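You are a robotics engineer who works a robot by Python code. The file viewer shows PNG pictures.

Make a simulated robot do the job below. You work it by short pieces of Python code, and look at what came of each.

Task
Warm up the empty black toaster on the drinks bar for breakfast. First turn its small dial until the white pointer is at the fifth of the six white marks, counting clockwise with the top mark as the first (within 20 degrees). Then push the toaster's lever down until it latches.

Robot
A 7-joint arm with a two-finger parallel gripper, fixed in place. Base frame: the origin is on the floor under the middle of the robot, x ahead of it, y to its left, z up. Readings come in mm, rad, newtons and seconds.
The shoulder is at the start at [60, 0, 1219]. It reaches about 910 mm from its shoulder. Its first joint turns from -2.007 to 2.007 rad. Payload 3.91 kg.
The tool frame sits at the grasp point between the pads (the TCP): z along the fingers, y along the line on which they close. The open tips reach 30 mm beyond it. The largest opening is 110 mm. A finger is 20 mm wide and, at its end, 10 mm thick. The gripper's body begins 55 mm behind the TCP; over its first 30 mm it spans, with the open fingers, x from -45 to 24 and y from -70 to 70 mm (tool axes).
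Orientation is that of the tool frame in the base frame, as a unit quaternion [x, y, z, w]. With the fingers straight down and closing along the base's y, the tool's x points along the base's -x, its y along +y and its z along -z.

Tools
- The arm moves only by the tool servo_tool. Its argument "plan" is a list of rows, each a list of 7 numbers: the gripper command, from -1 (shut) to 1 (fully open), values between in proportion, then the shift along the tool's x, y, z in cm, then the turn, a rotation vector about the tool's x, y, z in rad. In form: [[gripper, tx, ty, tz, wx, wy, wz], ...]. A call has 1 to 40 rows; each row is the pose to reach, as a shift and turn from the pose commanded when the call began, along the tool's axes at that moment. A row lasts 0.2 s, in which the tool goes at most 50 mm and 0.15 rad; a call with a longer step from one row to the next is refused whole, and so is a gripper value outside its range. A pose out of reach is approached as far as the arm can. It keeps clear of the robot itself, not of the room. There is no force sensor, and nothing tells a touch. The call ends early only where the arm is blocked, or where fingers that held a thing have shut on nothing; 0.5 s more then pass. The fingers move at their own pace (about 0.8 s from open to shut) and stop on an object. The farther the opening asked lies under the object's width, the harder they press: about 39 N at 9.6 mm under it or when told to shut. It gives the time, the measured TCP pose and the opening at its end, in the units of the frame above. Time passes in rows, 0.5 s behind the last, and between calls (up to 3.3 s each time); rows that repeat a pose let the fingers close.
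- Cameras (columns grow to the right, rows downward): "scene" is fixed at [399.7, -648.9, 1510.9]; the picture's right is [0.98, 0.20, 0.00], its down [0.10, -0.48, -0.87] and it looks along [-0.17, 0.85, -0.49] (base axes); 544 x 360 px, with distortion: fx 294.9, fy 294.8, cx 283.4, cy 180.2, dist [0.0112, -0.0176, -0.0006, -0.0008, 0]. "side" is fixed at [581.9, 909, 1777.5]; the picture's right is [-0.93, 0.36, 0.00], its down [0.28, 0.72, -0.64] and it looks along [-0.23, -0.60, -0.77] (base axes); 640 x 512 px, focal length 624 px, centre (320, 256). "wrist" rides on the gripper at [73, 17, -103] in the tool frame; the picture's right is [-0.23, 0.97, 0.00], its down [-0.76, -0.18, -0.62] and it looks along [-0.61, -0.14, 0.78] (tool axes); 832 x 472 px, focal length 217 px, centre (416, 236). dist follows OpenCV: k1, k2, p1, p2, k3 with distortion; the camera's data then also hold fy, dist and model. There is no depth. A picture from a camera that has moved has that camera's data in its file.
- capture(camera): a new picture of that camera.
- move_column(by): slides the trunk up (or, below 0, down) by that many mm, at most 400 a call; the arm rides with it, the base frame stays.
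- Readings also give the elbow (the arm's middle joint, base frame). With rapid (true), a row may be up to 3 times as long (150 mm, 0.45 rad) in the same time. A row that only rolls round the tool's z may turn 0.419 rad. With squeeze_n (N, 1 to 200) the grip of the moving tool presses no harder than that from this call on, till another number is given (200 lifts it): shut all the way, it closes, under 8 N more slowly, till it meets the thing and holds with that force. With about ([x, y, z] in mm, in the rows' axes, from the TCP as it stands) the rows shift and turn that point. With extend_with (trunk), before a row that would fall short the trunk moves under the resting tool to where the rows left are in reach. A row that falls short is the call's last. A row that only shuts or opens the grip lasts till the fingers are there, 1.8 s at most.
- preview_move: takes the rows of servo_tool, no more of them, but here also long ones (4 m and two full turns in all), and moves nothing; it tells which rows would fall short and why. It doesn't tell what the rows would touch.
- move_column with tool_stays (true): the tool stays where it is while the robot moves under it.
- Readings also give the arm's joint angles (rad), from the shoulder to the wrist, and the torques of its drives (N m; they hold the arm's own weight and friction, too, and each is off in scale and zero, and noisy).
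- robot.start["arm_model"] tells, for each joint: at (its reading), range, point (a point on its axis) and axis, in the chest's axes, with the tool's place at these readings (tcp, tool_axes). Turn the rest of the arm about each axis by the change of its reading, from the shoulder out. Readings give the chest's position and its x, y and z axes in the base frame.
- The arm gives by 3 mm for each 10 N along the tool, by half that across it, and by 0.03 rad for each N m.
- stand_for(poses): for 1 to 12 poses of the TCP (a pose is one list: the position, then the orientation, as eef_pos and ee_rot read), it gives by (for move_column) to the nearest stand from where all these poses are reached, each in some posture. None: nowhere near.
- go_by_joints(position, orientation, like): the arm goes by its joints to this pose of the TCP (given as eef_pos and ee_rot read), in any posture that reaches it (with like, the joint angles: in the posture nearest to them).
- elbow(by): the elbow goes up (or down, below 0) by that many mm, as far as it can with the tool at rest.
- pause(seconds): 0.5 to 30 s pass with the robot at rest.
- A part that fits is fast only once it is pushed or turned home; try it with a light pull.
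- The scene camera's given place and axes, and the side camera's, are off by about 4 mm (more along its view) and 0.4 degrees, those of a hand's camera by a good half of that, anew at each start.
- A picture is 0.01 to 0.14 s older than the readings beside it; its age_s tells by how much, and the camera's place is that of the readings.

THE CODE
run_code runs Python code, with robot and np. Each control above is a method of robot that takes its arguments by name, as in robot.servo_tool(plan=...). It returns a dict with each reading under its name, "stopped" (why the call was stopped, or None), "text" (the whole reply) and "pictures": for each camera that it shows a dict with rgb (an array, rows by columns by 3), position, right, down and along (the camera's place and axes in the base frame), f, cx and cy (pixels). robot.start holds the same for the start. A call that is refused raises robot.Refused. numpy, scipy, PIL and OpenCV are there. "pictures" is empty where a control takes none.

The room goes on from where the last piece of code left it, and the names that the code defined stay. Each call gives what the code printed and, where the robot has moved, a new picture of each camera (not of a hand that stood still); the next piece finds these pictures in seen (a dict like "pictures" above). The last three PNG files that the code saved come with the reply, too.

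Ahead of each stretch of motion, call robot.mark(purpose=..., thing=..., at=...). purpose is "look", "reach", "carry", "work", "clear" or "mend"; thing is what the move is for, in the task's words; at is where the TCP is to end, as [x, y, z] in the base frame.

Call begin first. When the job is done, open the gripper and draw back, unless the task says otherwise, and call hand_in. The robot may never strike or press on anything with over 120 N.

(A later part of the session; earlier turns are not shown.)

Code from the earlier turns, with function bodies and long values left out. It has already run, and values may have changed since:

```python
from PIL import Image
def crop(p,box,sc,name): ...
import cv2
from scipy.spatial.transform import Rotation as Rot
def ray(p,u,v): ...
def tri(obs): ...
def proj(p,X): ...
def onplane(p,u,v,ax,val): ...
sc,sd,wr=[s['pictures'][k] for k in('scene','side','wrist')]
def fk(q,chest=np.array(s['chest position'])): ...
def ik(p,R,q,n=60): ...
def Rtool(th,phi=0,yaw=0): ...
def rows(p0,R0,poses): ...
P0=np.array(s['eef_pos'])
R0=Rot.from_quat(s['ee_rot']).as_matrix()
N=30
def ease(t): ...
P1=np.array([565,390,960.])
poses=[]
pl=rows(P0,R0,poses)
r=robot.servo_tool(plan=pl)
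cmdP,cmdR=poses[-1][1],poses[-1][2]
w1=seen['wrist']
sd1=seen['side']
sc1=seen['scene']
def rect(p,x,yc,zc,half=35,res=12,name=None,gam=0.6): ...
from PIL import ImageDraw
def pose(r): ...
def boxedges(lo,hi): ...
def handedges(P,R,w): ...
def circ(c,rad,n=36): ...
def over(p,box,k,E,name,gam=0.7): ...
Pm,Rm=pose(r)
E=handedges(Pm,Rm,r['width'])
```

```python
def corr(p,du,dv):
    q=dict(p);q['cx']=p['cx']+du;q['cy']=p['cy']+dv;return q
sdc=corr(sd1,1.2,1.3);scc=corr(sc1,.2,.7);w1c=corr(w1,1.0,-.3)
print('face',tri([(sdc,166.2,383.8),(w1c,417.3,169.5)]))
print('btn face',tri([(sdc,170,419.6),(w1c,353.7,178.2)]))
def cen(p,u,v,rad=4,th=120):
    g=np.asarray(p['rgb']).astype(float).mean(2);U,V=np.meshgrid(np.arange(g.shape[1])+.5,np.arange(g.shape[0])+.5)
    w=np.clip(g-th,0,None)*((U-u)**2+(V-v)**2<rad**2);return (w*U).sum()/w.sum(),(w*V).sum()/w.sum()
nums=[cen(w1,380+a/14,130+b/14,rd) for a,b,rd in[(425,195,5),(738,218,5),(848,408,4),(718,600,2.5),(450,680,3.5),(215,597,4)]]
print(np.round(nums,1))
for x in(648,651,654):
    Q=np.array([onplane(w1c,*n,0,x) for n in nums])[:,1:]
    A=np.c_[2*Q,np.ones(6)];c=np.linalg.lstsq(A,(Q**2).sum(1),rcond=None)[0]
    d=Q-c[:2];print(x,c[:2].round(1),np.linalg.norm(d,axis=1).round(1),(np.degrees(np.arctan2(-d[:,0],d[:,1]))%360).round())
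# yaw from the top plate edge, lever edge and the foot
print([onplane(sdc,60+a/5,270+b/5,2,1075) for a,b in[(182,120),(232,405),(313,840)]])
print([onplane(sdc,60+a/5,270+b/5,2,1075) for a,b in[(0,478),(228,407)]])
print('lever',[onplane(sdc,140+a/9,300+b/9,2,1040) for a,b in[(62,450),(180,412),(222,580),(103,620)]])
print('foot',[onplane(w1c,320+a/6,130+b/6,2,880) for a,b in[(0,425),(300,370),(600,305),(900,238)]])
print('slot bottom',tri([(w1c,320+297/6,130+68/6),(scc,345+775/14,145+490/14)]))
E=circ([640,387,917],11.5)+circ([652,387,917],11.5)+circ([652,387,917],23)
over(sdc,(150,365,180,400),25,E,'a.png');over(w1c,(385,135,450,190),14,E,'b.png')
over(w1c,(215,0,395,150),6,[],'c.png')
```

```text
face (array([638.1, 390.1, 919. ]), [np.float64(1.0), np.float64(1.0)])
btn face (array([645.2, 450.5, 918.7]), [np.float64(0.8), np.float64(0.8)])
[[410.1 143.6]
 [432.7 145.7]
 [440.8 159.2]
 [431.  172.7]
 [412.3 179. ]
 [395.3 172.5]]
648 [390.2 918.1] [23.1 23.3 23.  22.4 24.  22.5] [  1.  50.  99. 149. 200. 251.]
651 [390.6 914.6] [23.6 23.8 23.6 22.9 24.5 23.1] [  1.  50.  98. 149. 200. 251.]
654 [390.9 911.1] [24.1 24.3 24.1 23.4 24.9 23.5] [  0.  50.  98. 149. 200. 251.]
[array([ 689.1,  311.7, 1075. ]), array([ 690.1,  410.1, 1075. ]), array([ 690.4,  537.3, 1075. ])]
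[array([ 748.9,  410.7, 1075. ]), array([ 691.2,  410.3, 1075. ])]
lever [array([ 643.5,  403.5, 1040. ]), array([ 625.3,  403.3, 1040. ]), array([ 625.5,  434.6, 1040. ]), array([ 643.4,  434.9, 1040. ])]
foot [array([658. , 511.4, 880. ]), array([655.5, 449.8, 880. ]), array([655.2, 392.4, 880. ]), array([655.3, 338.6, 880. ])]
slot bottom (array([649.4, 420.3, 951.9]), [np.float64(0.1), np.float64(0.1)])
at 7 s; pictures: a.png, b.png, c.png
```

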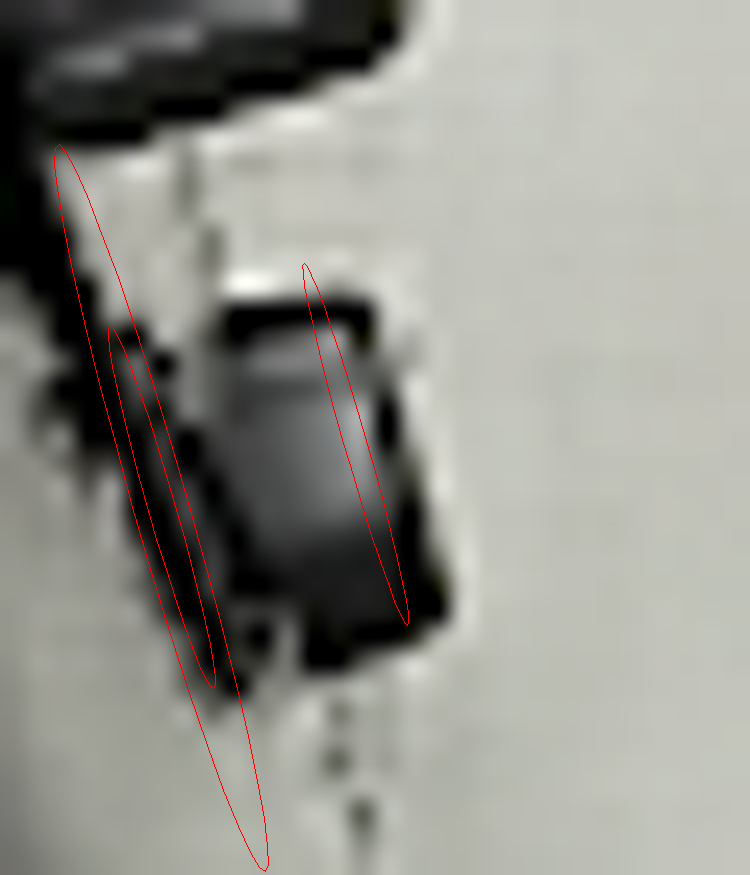

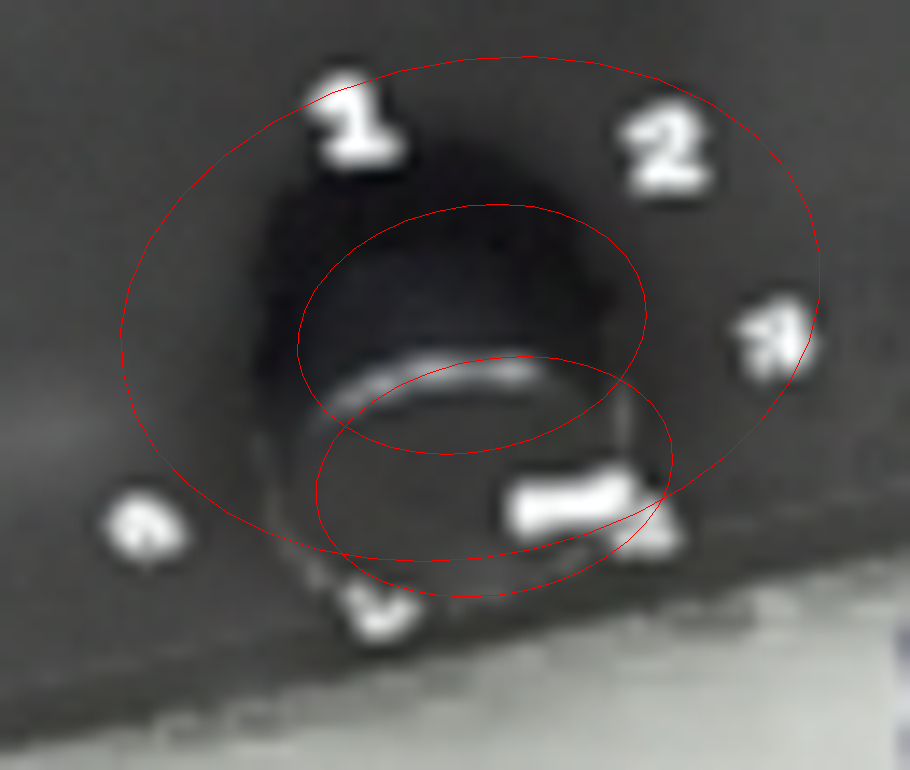

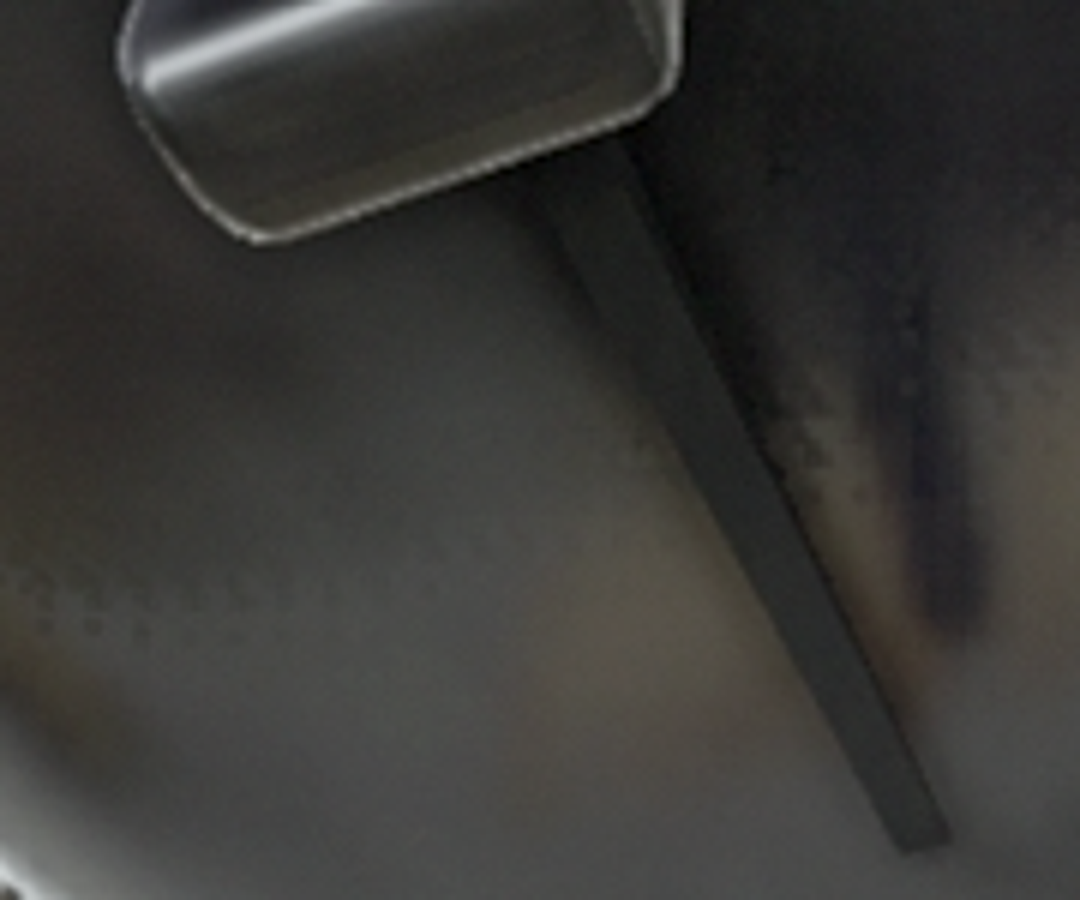

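```python
print('mat foot',tri([(sdc,143.8,299),(w1c,640.5,141.5)]))
print('lever front lower corners',tri([(sdc,140+236/9,300+600/9),(w1c,215+250/6,243/6)]))
TH=35
def dialpose(phi,back=0,D=None):
    D=DIAL if D is None else D
    R=Rtool(TH,phi)
    off=Rot.from_euler('x',phi,degrees=True).apply([-30.3-1.0-back,0,11.5])
    return D+off,R
DIAL=np.array([648,390.2,918.])
import itertools
def lowest(P,R,w):
    B=[([-26,-56,-80],[24,56,-55]),([-35,-58,-115],[35,58,-78]),([-58,-18,-105],[-24,18,-60]),([-10,-w/2-10,0],[10,w/2+10,30]),([-11,-w/2-20,-55],[11,w/2+20,0]),([50,-5,-135],[100,40,-90])]
    return [round(min((P+R@np.array(c))[2] for c in itertools.product(*zip(a,b)))) for a,b in B]
for ph in(-52,0,52):print(ph,lowest(*dialpose(ph),36))
ps=[(0,*dialpose(-50,15))]+[(0,*dialpose(a)) for a in range(-50,56,15)]
print(robot.preview_move(plan=rows(cmdP,cmdR,ps))['text'])
q=np.array(r['joint angles'])
for g,p,R in ps:q=ik(p,R,q);print(q.round(2),fk(q)[2][[3,5]].round().tolist())
```

```text
mat foot (array([641.4, 189.8, 884.9]), [np.float64(1.2), np.float64(1.2)])
lever front lower corners (array([ 624.9,  434.8, 1035. ]), [np.float64(0.7), np.float64(0.7)])
-52 [887, 889, 903, 887, 890, 978]
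0 [940, 946, 916, 904, 920, 1022]
52 [887, 889, 903, 887, 890, 951]
would fall short: row 9 (row 9: joint 5 at its end (1 is at the shoulder); short by 4.0 mm and 0.244 rad; another posture of the arm reaches the last pose; with extend_with the robot looks for a place from which the rows are in reach)
[-1.21  1.58 -0.69  0.99 -0.68  0.85 -1.92] [[220.0, 354.0, 1187.0], [434.0, 489.0, 1001.0]]
[-1.17  1.6  -0.69  0.92 -0.68  0.87 -1.96] [[234.0, 347.0, 1180.0], [449.0, 489.0, 1001.0]]
[-1.21  1.52 -0.72  1.11 -0.67  0.62 -1.73] [[223.0, 354.0, 1211.0], [449.0, 464.0, 1024.0]]
[-1.25  1.48 -0.79  1.27 -0.65  0.34 -1.5 ] [[209.0, 360.0, 1228.0], [449.0, 434.0, 1039.0]]
[-1.3   1.5  -0.92  1.4  -0.59  0.05 -1.27] [[191.0, 367.0, 1223.0], [449.0, 402.0, 1047.0]]
[-1.36  1.58 -1.05  1.51 -0.44 -0.25 -1.09] [[175.0, 372.0, 1198.0], [449.0, 368.0, 1045.0]]
[-1.37  1.65 -1.12  1.59 -0.24 -0.49 -0.99] [[169.0, 371.0, 1173.0], [449.0, 336.0, 1035.0]]
[-1.36  1.7  -1.12  1.64 -0.03 -0.69 -0.92] [[173.0, 367.0, 1154.0], [449.0, 307.0, 1017.0]]
[-1.33  1.73 -1.08  1.65  0.17 -0.86 -0.85] [[182.0, 361.0, 1138.0], [449.0, 285.0, 992.0]]
at 7 s; pictures: scene, wrist, side
```

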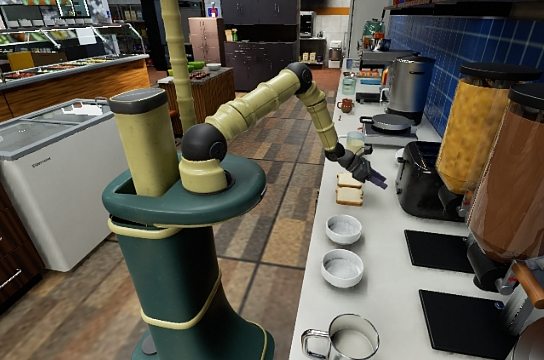

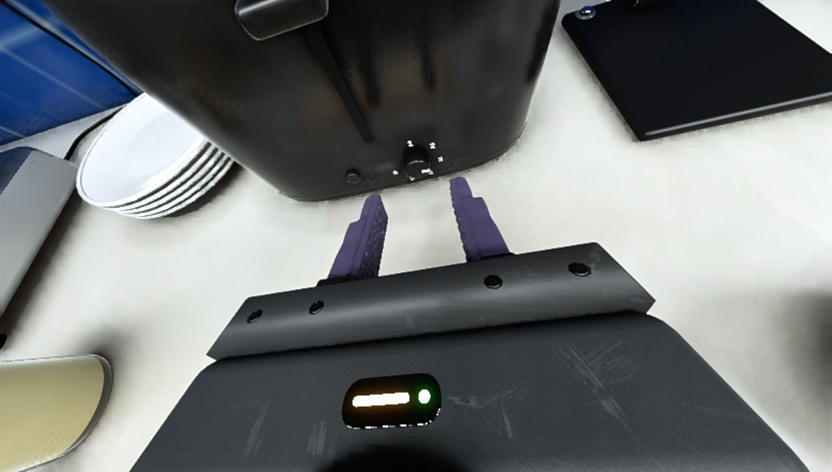

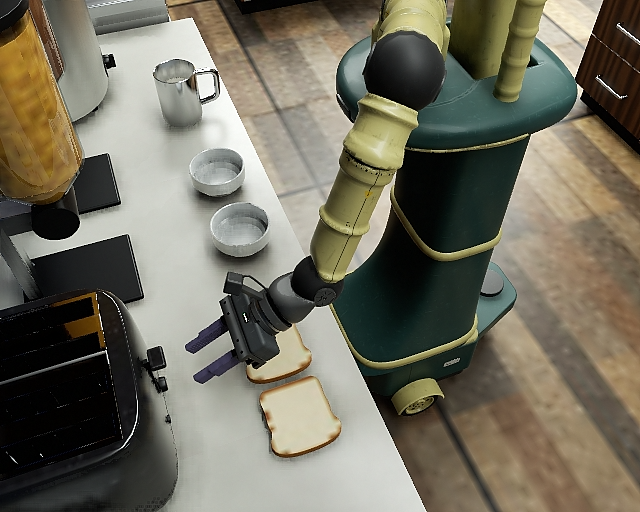

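```python
from scipy.spatial.transform import Slerp
over(w1c,(620,115,680,155),16,[],'a.png',gam=.5)
over(sdc,(125,282,155,310),28,[],'b.png',gam=.5)
over(corr(sd,1.2,1.3),(225,300,355,465),7,[],'c.png',gam=1)
for TH in(30,35,40):
    angs=list(range(-50,20,10))+list(range(20,60,3))
    ps=[(0,*dialpose(-50,15))]+[(0,*dialpose(a)) for a in angs]
    print(TH,list(zip(range(2,50),angs))[-8:]);print(robot.preview_move(plan=rows(cmdP,cmdR,ps))['text'][:400])
```

```text
30 [(15, 38), (16, 41), (17, 44), (18, 47), (19, 50), (20, 53), (21, 56), (22, 59)]
every row is in reach
35 [(15, 38), (16, 41), (17, 44), (18, 47), (19, 50), (20, 53), (21, 56), (22, 59)]
every row is in reach
40 [(15, 38), (16, 41), (17, 44), (18, 47), (19, 50), (20, 53), (21, 56), (22, 59)]
every row is in reach
at 7 s; pictures: scene, wrist, side, a.png, b.png, c.png
```

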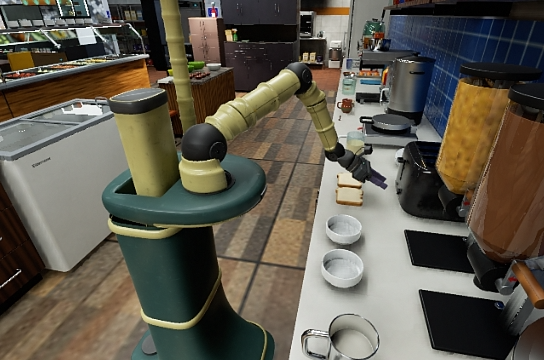

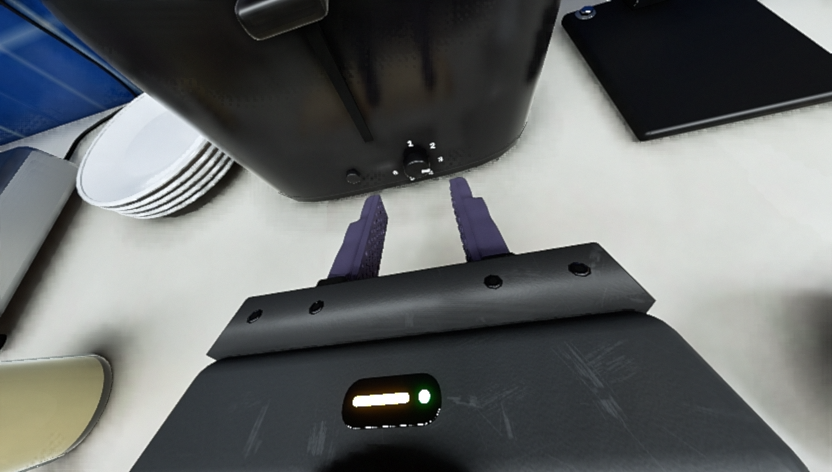

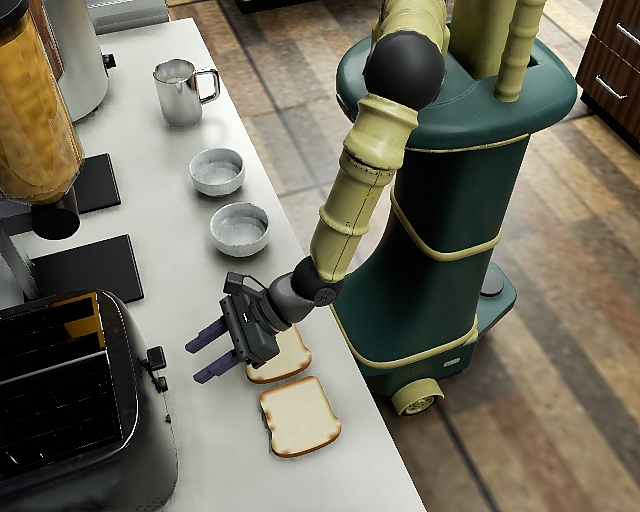

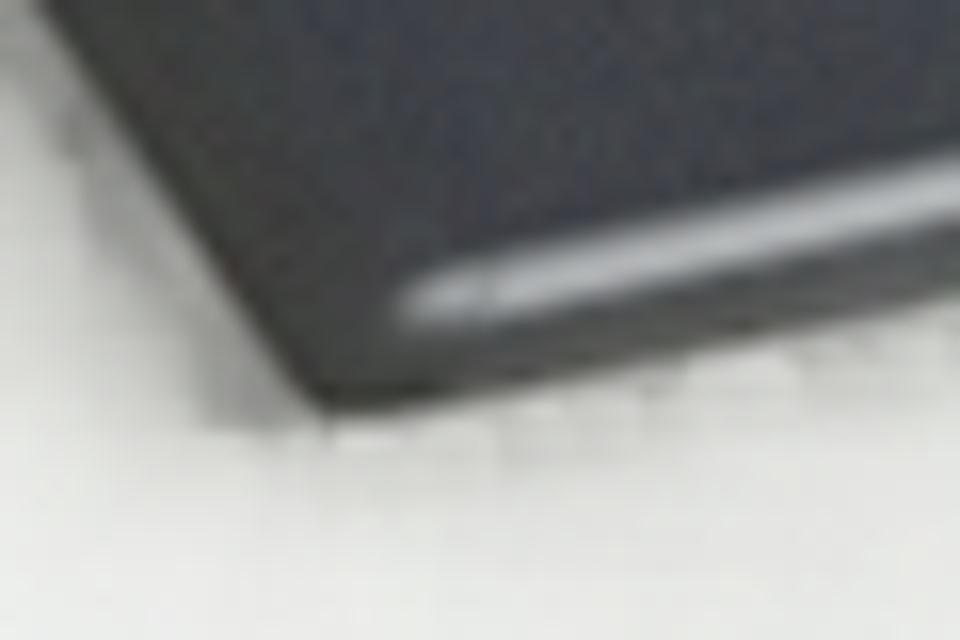

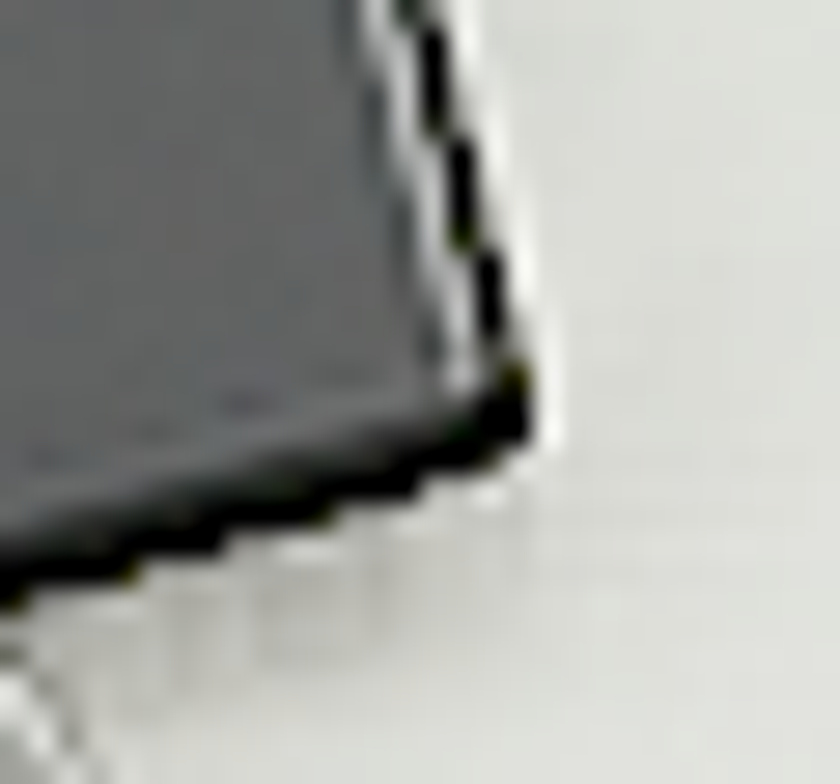

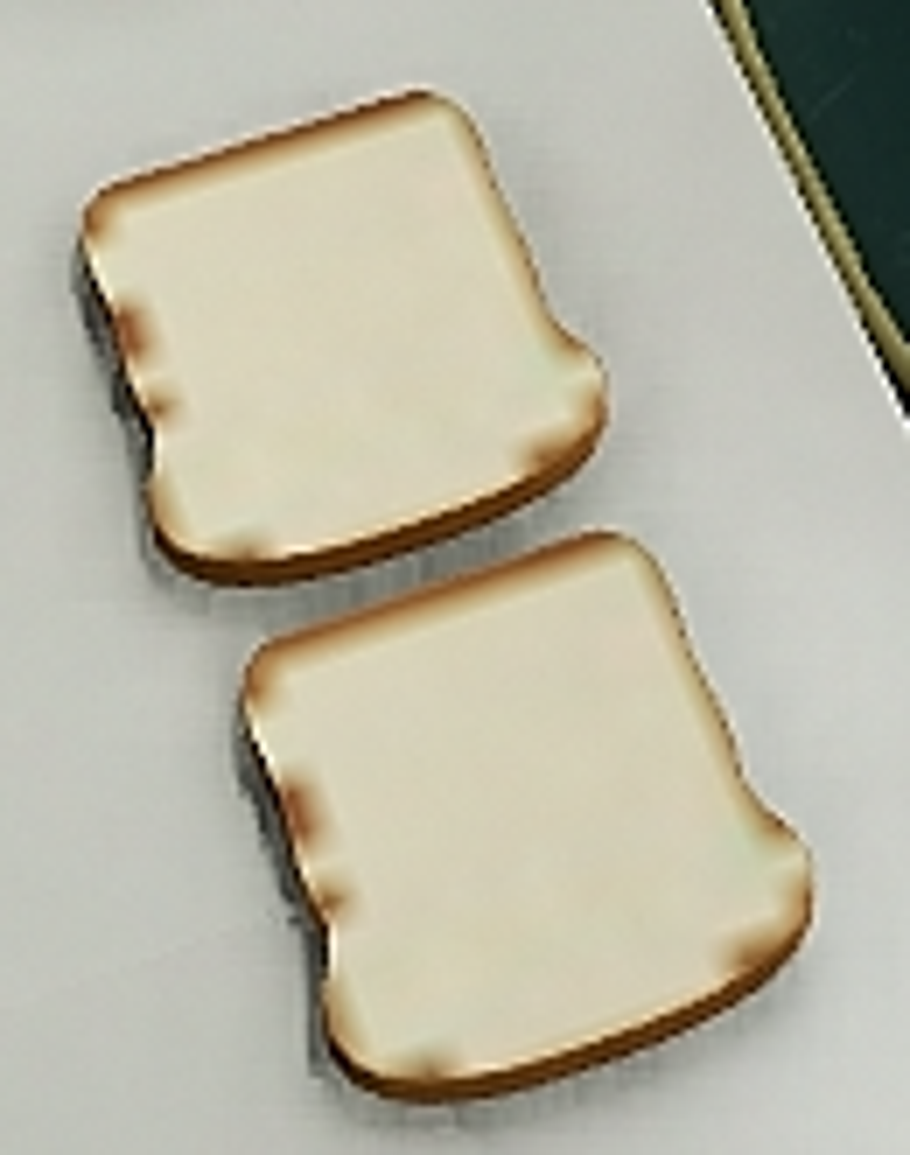

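```python
TH=40
def dialpose(phi,back=0,D=None):
    D=DIAL if D is None else D
    return D+Rot.from_euler('x',phi,degrees=True).apply([-29.4-1.0-back,0,12.5]),Rtool(TH,phi)
def G(w):return w/55.-1
cmdG=-0.2
def seg(a,b,n,ez=True):
    sl=Slerp([0,1],Rot.from_matrix([a[2],b[2]]));o=[]
    for i in range(1,n+1):
        t=min(1,ease(i/n)) if ez else i/n
        o.append((a[0]+(b[0]-a[0])*t,np.array(a[1])+(np.array(b[1])-a[1])*t,sl(t).as_matrix()))
    return o
def go(poses,**k):
    global cmdP,cmdR,cmdG,r
    r=robot.servo_tool(plan=rows(cmdP,cmdR,poses),**k);cmdG,cmdP,cmdR=poses[-1]
    print(r['text']);P,R=pose(r);print('stopped',r['stopped'],'err',(P-cmdP).round(1),Rot.from_matrix(R@cmdR.T).as_rotvec().round(3))
p,R=dialpose(-50,20);p=p+[0,4,6]
robot.mark(purpose='reach',thing="the toaster's small dial",at=p.tolist())
go(seg((cmdG,cmdP,cmdR),(G(34),p,R),10))
```

```text
time_s: 8.8
eef_pos: [597.6, 403.2, 931.3]
ee_rot: [0.822, 0.179, 0.382, 0.382]
width: 34.9
joint angles: [-0.984, 1.48, -0.145, 0.906, -1.173, 1.145, -1.845]
joint torques: [2.12, -20.0, 0.39, -5.55, -1.25, 1.03, 0.11]
elbow: [281.0, 318.8, 1216.7]
joints allow a turn about the tool's z of: [5.411, -1.047]
trunk travel left (down, up): [-804.0, 186.0]
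chest position: [0.8, -0.2, 1218.7]
chest axes: [[1.0, 0.0, -0.0003], [0.0, 1.0, -0.0003], [0.0003, 0.0003, 1.0]]
stopped None err [ 0.  -0.6 -0.7] [0.001 0.003 0.   ]
at 9 s; pictures: scene, wrist, side
```

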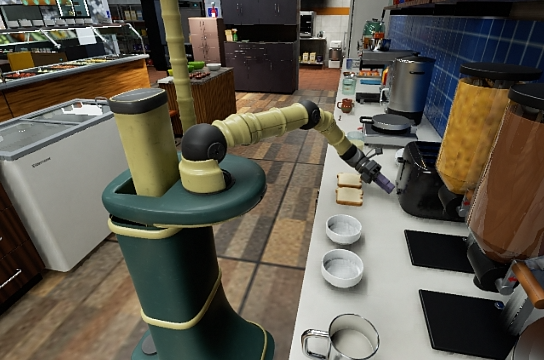

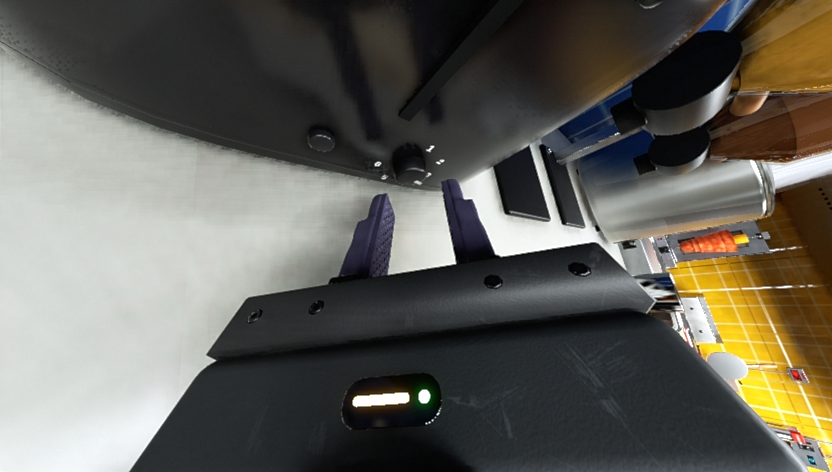

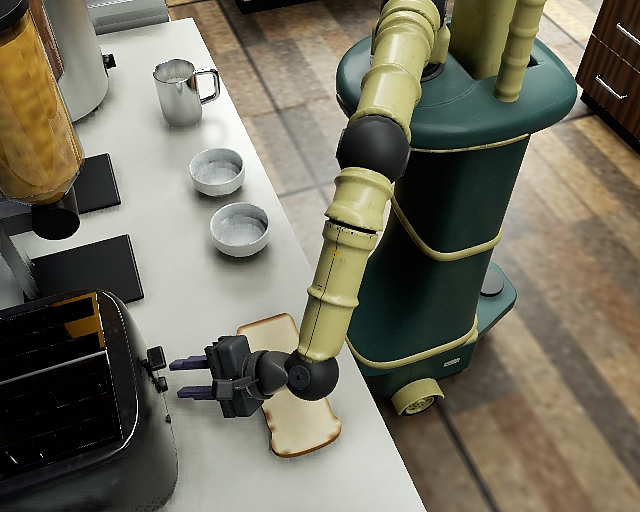

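```python
w2=seen['wrist'];w2c=corr(w2,1.0,-.3);sd2=corr(seen['side'],1.2,1.3);r2=r
E=circ(DIAL+[-10.5,0,0],11.5)+circ(DIAL,11.5)+circ(DIAL,23)
over(w2c,(360,130,470,205),10,E,'a.png')
over(sd2,(140,335,240,425),11,E[:72]+handedges(*pose(r),r['width']),'b.png')
N3=[onplane(w1c,*n,0,648) for n in nums]
for i,X in enumerate(N3):
    uv=proj(w2c,X)
    if i==3:continue
    c=cen(w2,*uv,rad=6,th=100)
    print(i+1,uv.round(1),np.round(c,1),tri([(w1c,*nums[i]),(w2c,*c)]),tri([(w1,*nums[i]),(w2,*c)]))
print('mat',tri([(w1c,640.3,141),(w2c,505.5,214)]),proj(w2c,[641.4,189.8,884.9]))
over(w2c,(290,95,430,165),8,[],'c.png',gam=.5)
```

```text
1 [430.6 147.3] [430.6 148.7] (array([647.4, 389.9, 941.3]), [np.float64(0.4), np.float64(0.4)]) (array([647.6, 389.1, 941.3]), [np.float64(0.2), np.float64(0.2)])
2 [440.5 160.4] [440.4 161.8] (array([647.4, 372.4, 933.2]), [np.float64(0.5), np.float64(0.5)]) (array([647.6, 371.6, 933.3]), [np.float64(0.3), np.float64(0.3)])
3 [428.3 173.7] [428.9 174.6] (array([647.2, 367.4, 915.4]), [np.float64(0.2), np.float64(0.2)]) (array([647.4, 366.5, 915.5]), [np.float64(0.1), np.float64(0.1)])
5 [382.6 176.6] [384.2 177.5] (array([646.5, 398.1, 897.4]), [np.float64(0.1), np.float64(0.1)]) (array([646.9, 397.1, 897.2]), [np.float64(0.1), np.float64(0.1)])
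6 [377.4 162.5] [377.8 164.1] (array([647.1, 411.4, 911.3]), [np.float64(0.4), np.float64(0.4)]) (array([647.6, 410.5, 911.1]), [np.float64(0.3), np.float64(0.3)])
mat (array([642.3, 187.4, 883.8]), [np.float64(0.5), np.float64(0.5)]) [505.64130104 213.91898841]
at 9 s; pictures: a.png, b.png, c.png
```

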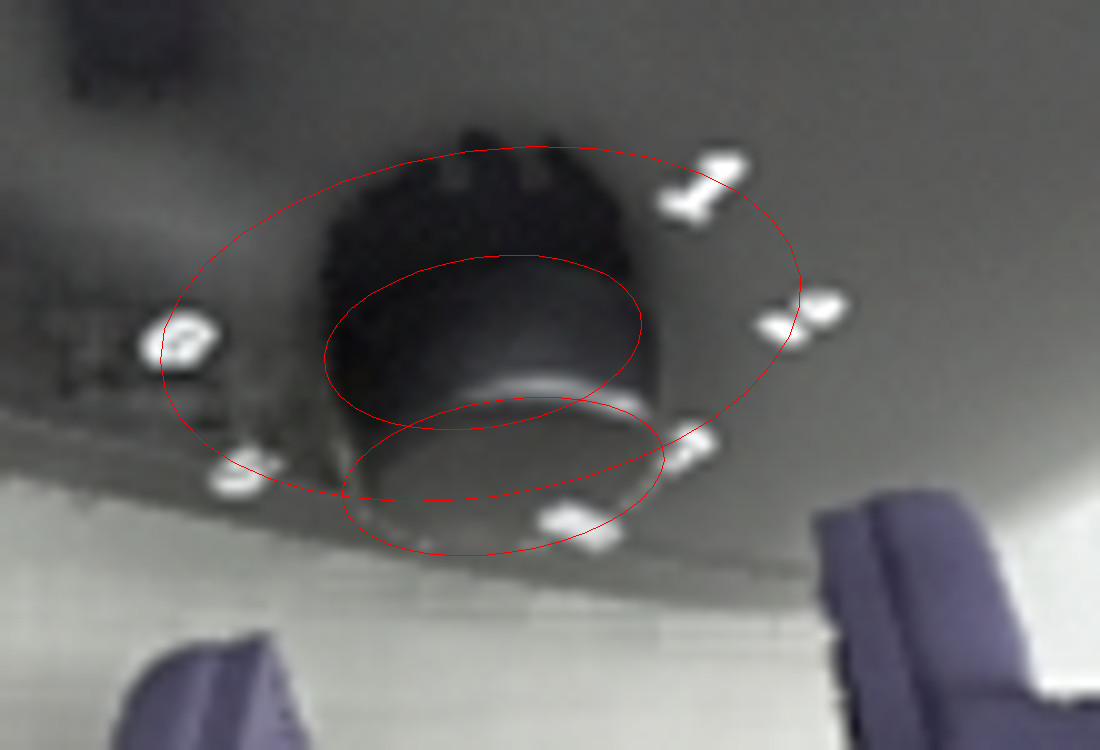

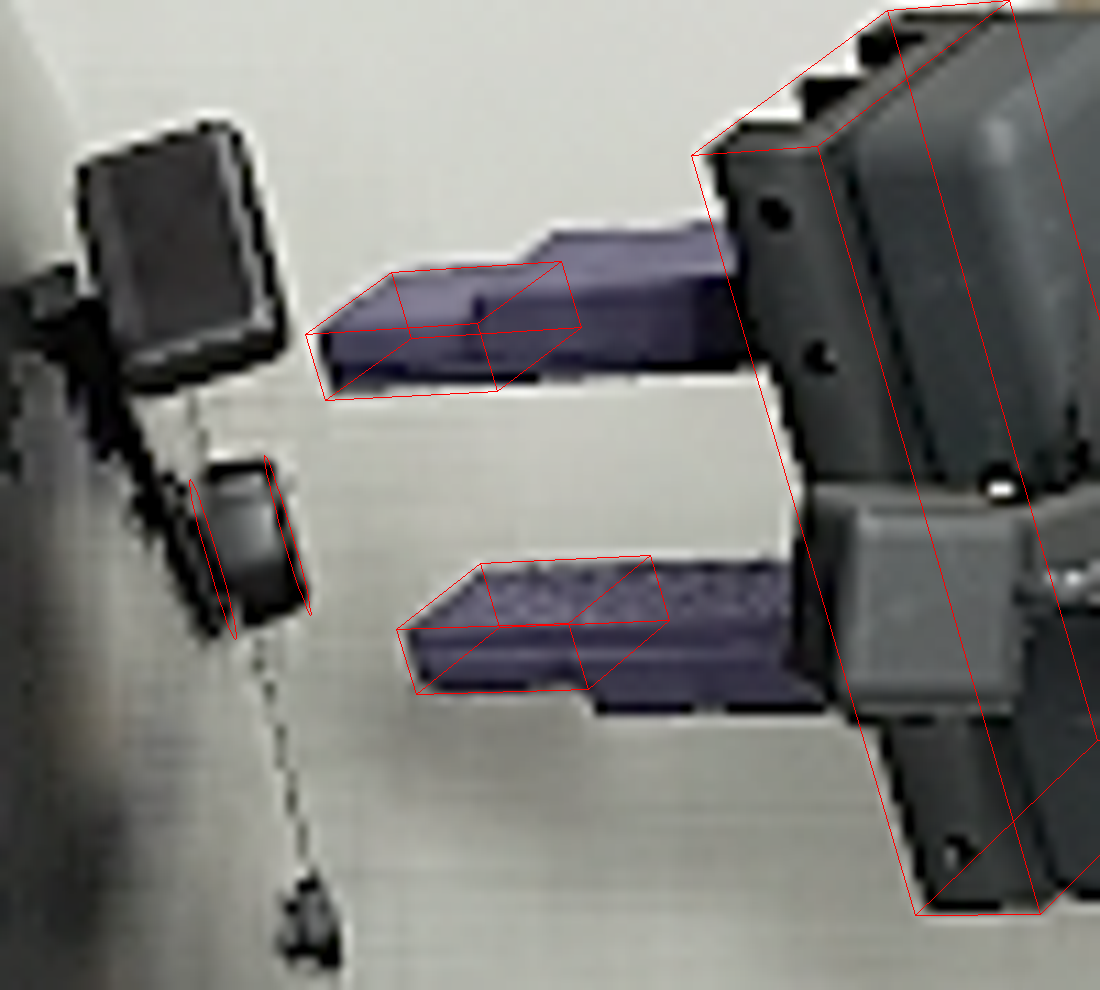

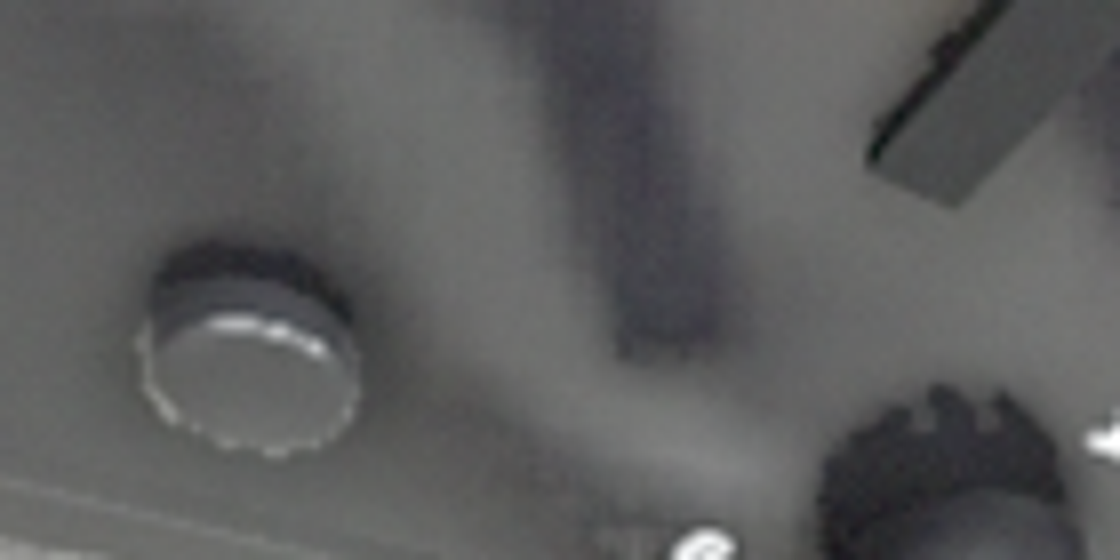

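```python
DIAL=np.array([647.5,390.0,918.7])
p,R=dialpose(-50)
robot.mark(purpose='reach',thing="the toaster's small dial",at=p.tolist())
go(seg((cmdG,cmdP,cmdR),(G(34),p,R),4)+[(-1,p,R)],squeeze_n=30)
```

```text
time_s: 11.2
eef_pos: [615.8, 400.4, 927.6]
ee_rot: [0.822, 0.18, 0.382, 0.383]
width: 22.9
joint angles: [-0.951, 1.527, -0.145, 0.806, -1.168, 1.147, -1.904]
joint torques: [2.43, -22.72, -0.75, -7.2, -2.29, 1.58, 0.03]
elbow: [293.3, 313.5, 1199.4]
joints allow a turn about the tool's z of: [5.411, -1.047]
trunk travel left (down, up): [-804.0, 186.0]
chest position: [0.8, -0.1, 1218.7]
chest axes: [[1.0, 0.0, -0.0004], [0.0, 1.0, -0.0003], [0.0004, 0.0003, 1.0]]
stopped None err [-1.3  0.8  0.9] [-0.001  0.003  0.001]
at 11 s; pictures: scene, wrist, side
```

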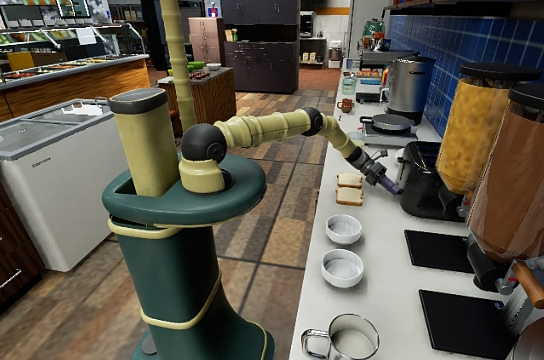

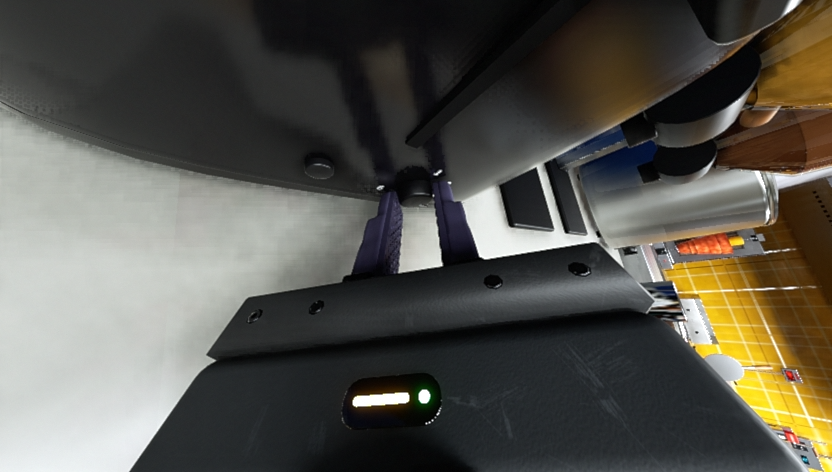

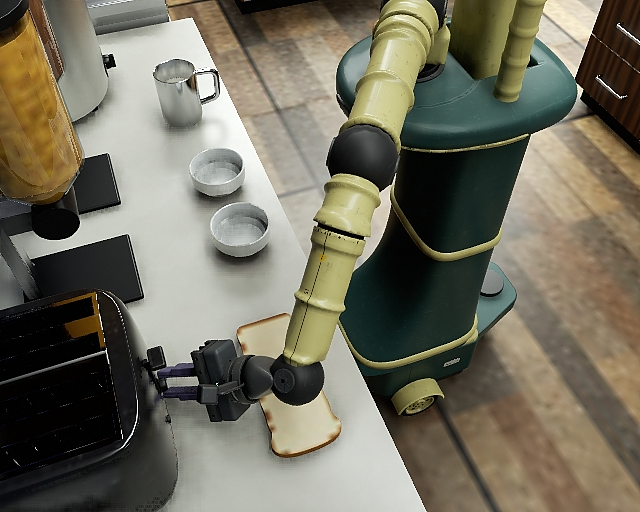

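```python
w3c=corr(seen['wrist'],1.0,-.3);sd3=corr(seen['side'],1.2,1.3)
E=circ(DIAL+[-10,0,0],11.5)+circ(DIAL,11.5)+circ(DIAL,23)
over(w3c,(360,155,470,230),10,E,'a.png',gam=.5)
over(sd3,(140,335,240,425),11,[],'b.png')
turn=[(-1,*dialpose(-50+101*ease(i/20))) for i in range(1,21)]
print(robot.preview_move(plan=rows(cmdP,cmdR,turn))['text'])
for w,uv in((w1c,(425.7,171.0)),(w2c,(418,182.6))):
    X=onplane(w,*uv,0,637.6);d=X-DIAL;print(X,np.degrees(np.arctan2(-d[1],d[2])))
print(tri([(w1c,425.7,171.0),(w2c,418,182.6)]))
```

```text
every row is in reach
[637.6 382.5 916.4] 107.04903097211029
[637.6 380.3 914.8] 111.90317808183966
(array([636.4, 382.5, 917.2]), [np.float64(0.4), np.float64(0.4)])
at 11 s; pictures: scene, wrist, side, a.png, b.png
```

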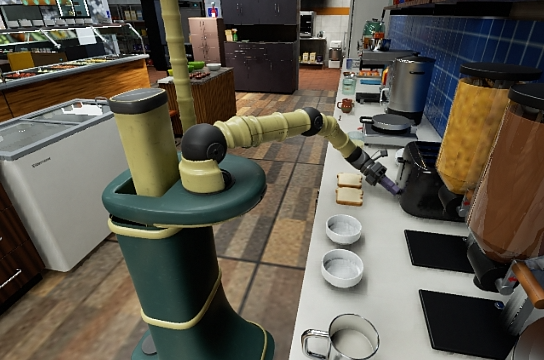

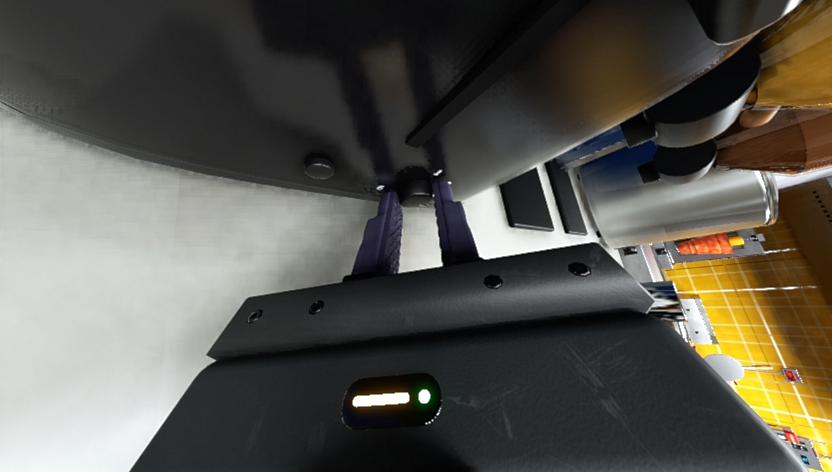

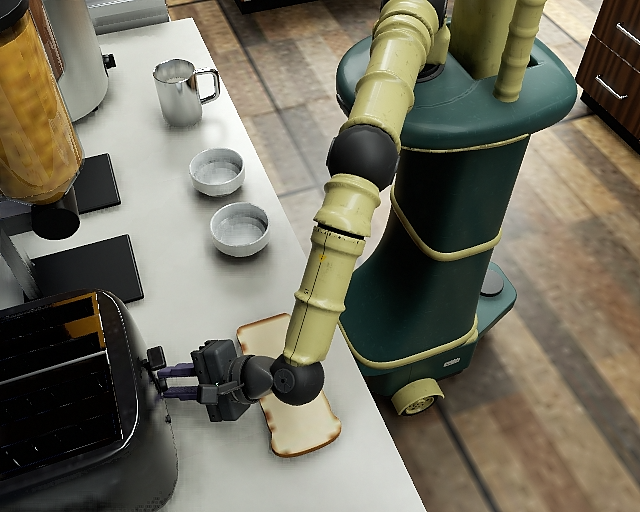

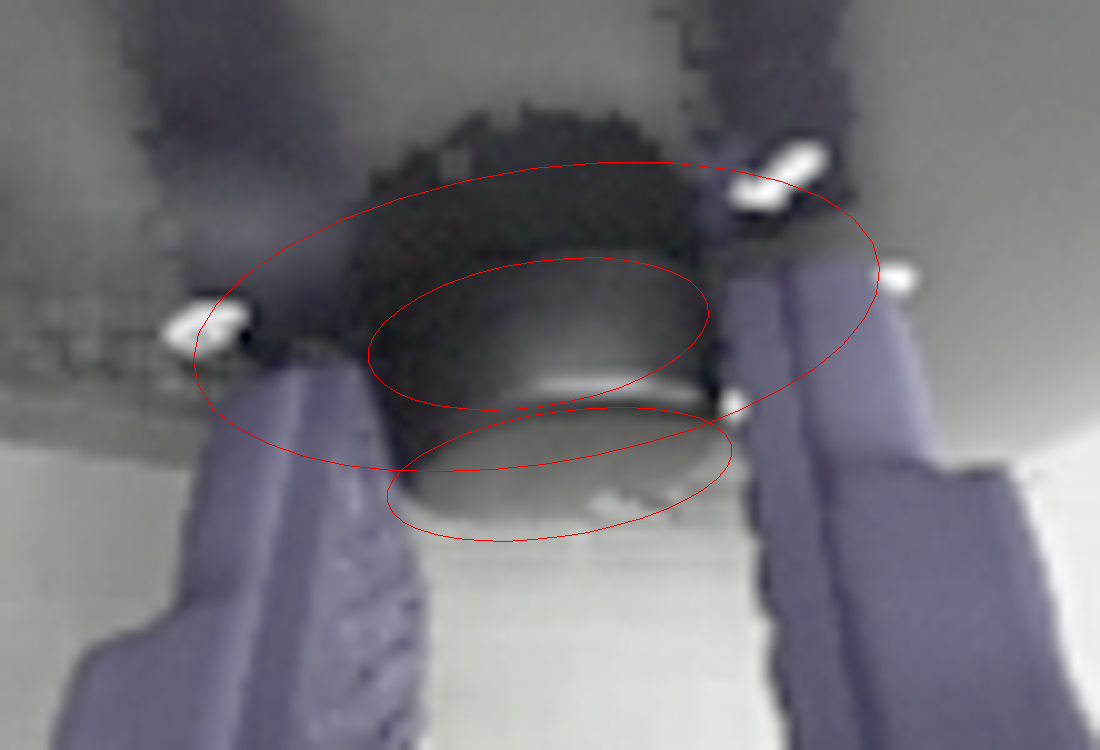

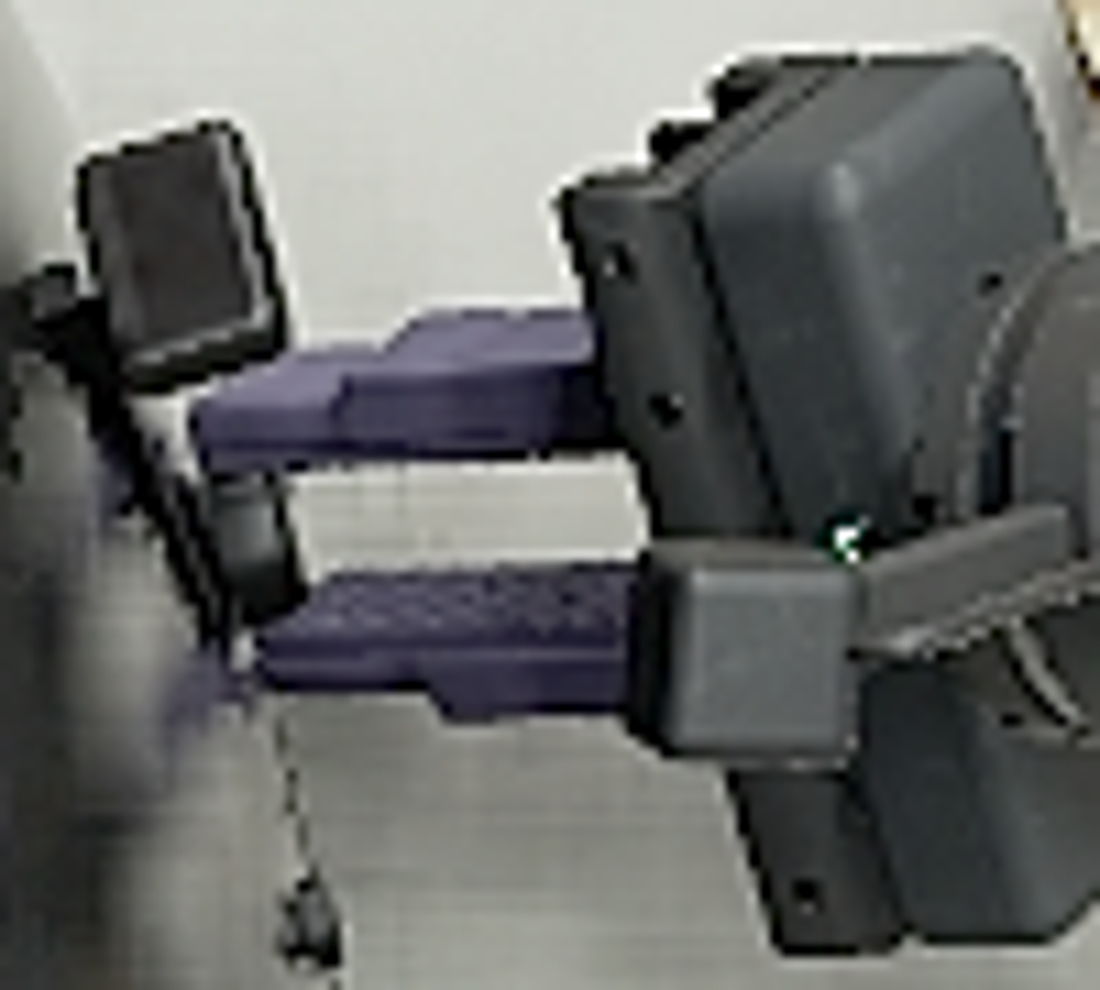

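```python
DIAL=np.array([647.3,390.2,919.2])
turn=[(-1,*dialpose(-50+100*ease(i/20))) for i in range(1,21)]
robot.mark(purpose='work',thing="the toaster's small dial",at=turn[-1][1].tolist())
go(turn)
w4c=corr(r['pictures']['wrist'] if r['pictures'] else robot.capture(camera='wrist')['pictures']['wrist'],1.0,-.3)
def spoke(a,x):
    d=np.array([0,-np.sin(np.radians(a)),np.cos(np.radians(a))]);c=np.array([x,DIAL[1],DIAL[2]]);return[(c,c+12*d)]
E=circ(DIAL+[-10,0,0],11.5)+circ(DIAL,23)+spoke(200,636.6)
over(w4c,(360,155,470,230),10,E,'a.png',gam=.7)
```

```text
time_s: 16.1
eef_pos: [616.4, 379.3, 927.9]
ee_rot: [0.822, -0.179, 0.382, -0.382]
width: 22.9
joint angles: [-1.321, 1.717, -1.129, 1.667, -0.026, -0.899, -0.777]
joint torques: [2.04, -18.98, -10.7, -1.5, 2.63, -0.48, 0.13]
elbow: [186.7, 362.9, 1145.2]
joints allow a turn about the tool's z of: [6.283, -0.175]
trunk travel left (down, up): [-804.0, 186.0]
chest position: [0.7, -0.3, 1219.2]
chest axes: [[1.0, 0.0, -0.0003], [0.0, 1.0, -0.0002], [0.0003, 0.0002, 1.0]]
stopped None err [-0.5 -1.3  0.7] [-0.001  0.003 -0.   ]
at 16 s; pictures: scene, wrist, side, a.png
```

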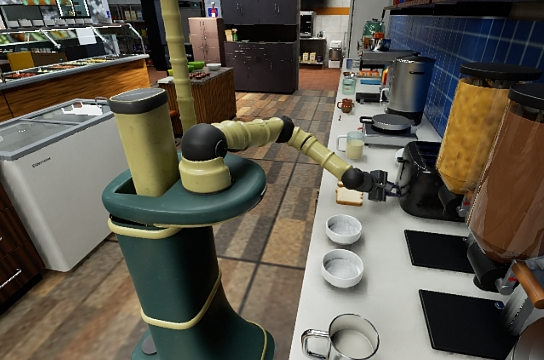

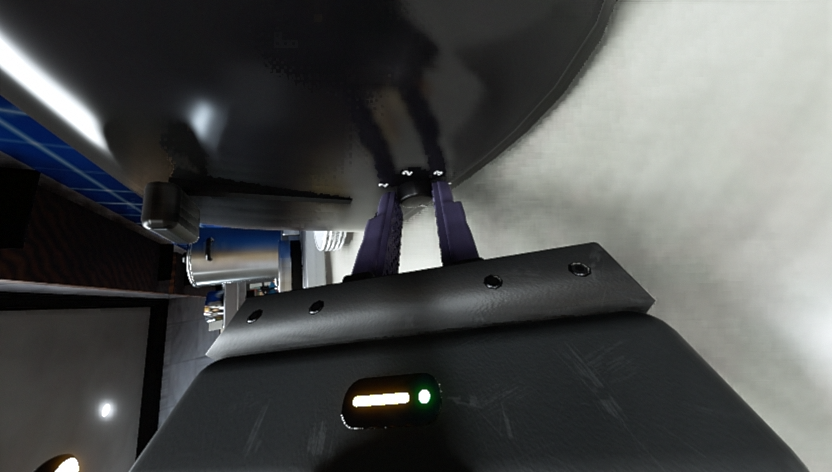

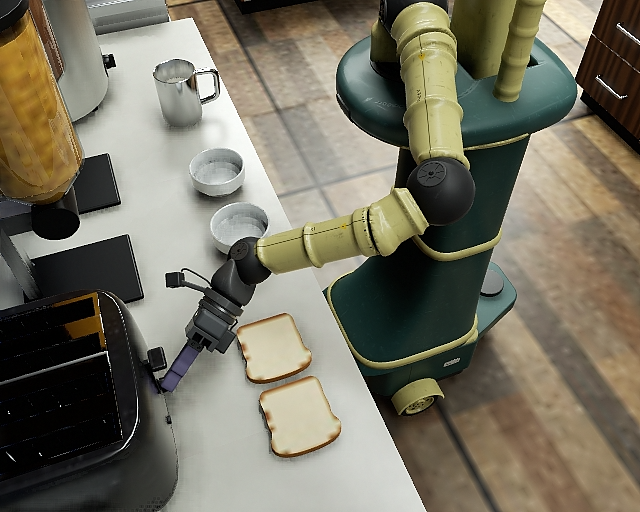

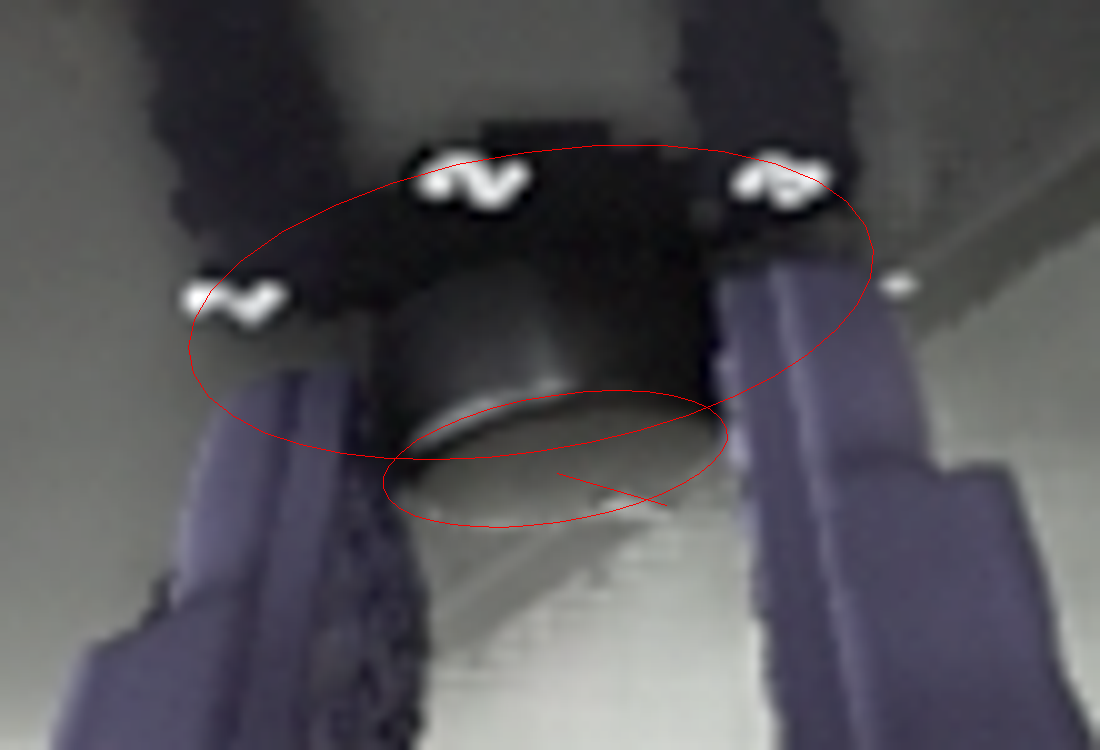

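```python
LE=boxedges([625,403.5,1030],[644,435,1044])+[(np.array([648,419.5,952.]),np.array([648,419.5,1040.]))]
over(w4c,(130,150,370,260),5,LE,'b.png',gam=.5)
a=(G(33),cmdP,cmdR)
p,R=dialpose(50,16);b=(G(33),p+[0,-2,5],R)
c=(G(33),np.array([580,402,968.]),Rtool(35,15))
robot.mark(purpose='clear',thing="the toaster's small dial",at=c[1].tolist())
go([a]+seg(a,b,2,False)+seg(b,c,6))
w5c=corr(r['pictures']['wrist'] if r['pictures'] else robot.capture(camera='wrist')['pictures']['wrist'],1.0,-.3)
u,v=proj(w5c,DIAL).astype(int)
over(w5c,(u-40,v-28,u+40,v+37),14,spoke(200,636.6)+spoke(180,636.6)+spoke(220,636.6),'a.png',gam=.8)
rect(w5c,647.3,390,915,name='c.png')
```

```text
time_s: 19.2
eef_pos: [578.3, 402.7, 968.9]
ee_rot: [0.879, -0.059, 0.458, -0.117]
width: 32.9
joint angles: [-1.489, 1.553, -1.145, 1.667, -0.527, -0.351, -0.88]
joint torques: [2.1, -16.05, -7.38, -1.14, 0.38, 0.64, 0.09]
elbow: [124.8, 386.0, 1209.0]
joints allow a turn about the tool's z of: [6.283, -1.047]
trunk travel left (down, up): [-804.0, 186.0]
chest position: [0.5, -0.3, 1219.2]
chest axes: [[1.0, 0.0, -0.0001], [0.0, 1.0, -0.0002], [0.0001, 0.0002, 1.0]]
stopped None err [-1.7  0.7  0.9] [ 0.001 -0.001  0.003]
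at 19 s; pictures: scene, wrist, side, b.png, a.png, c.png
```

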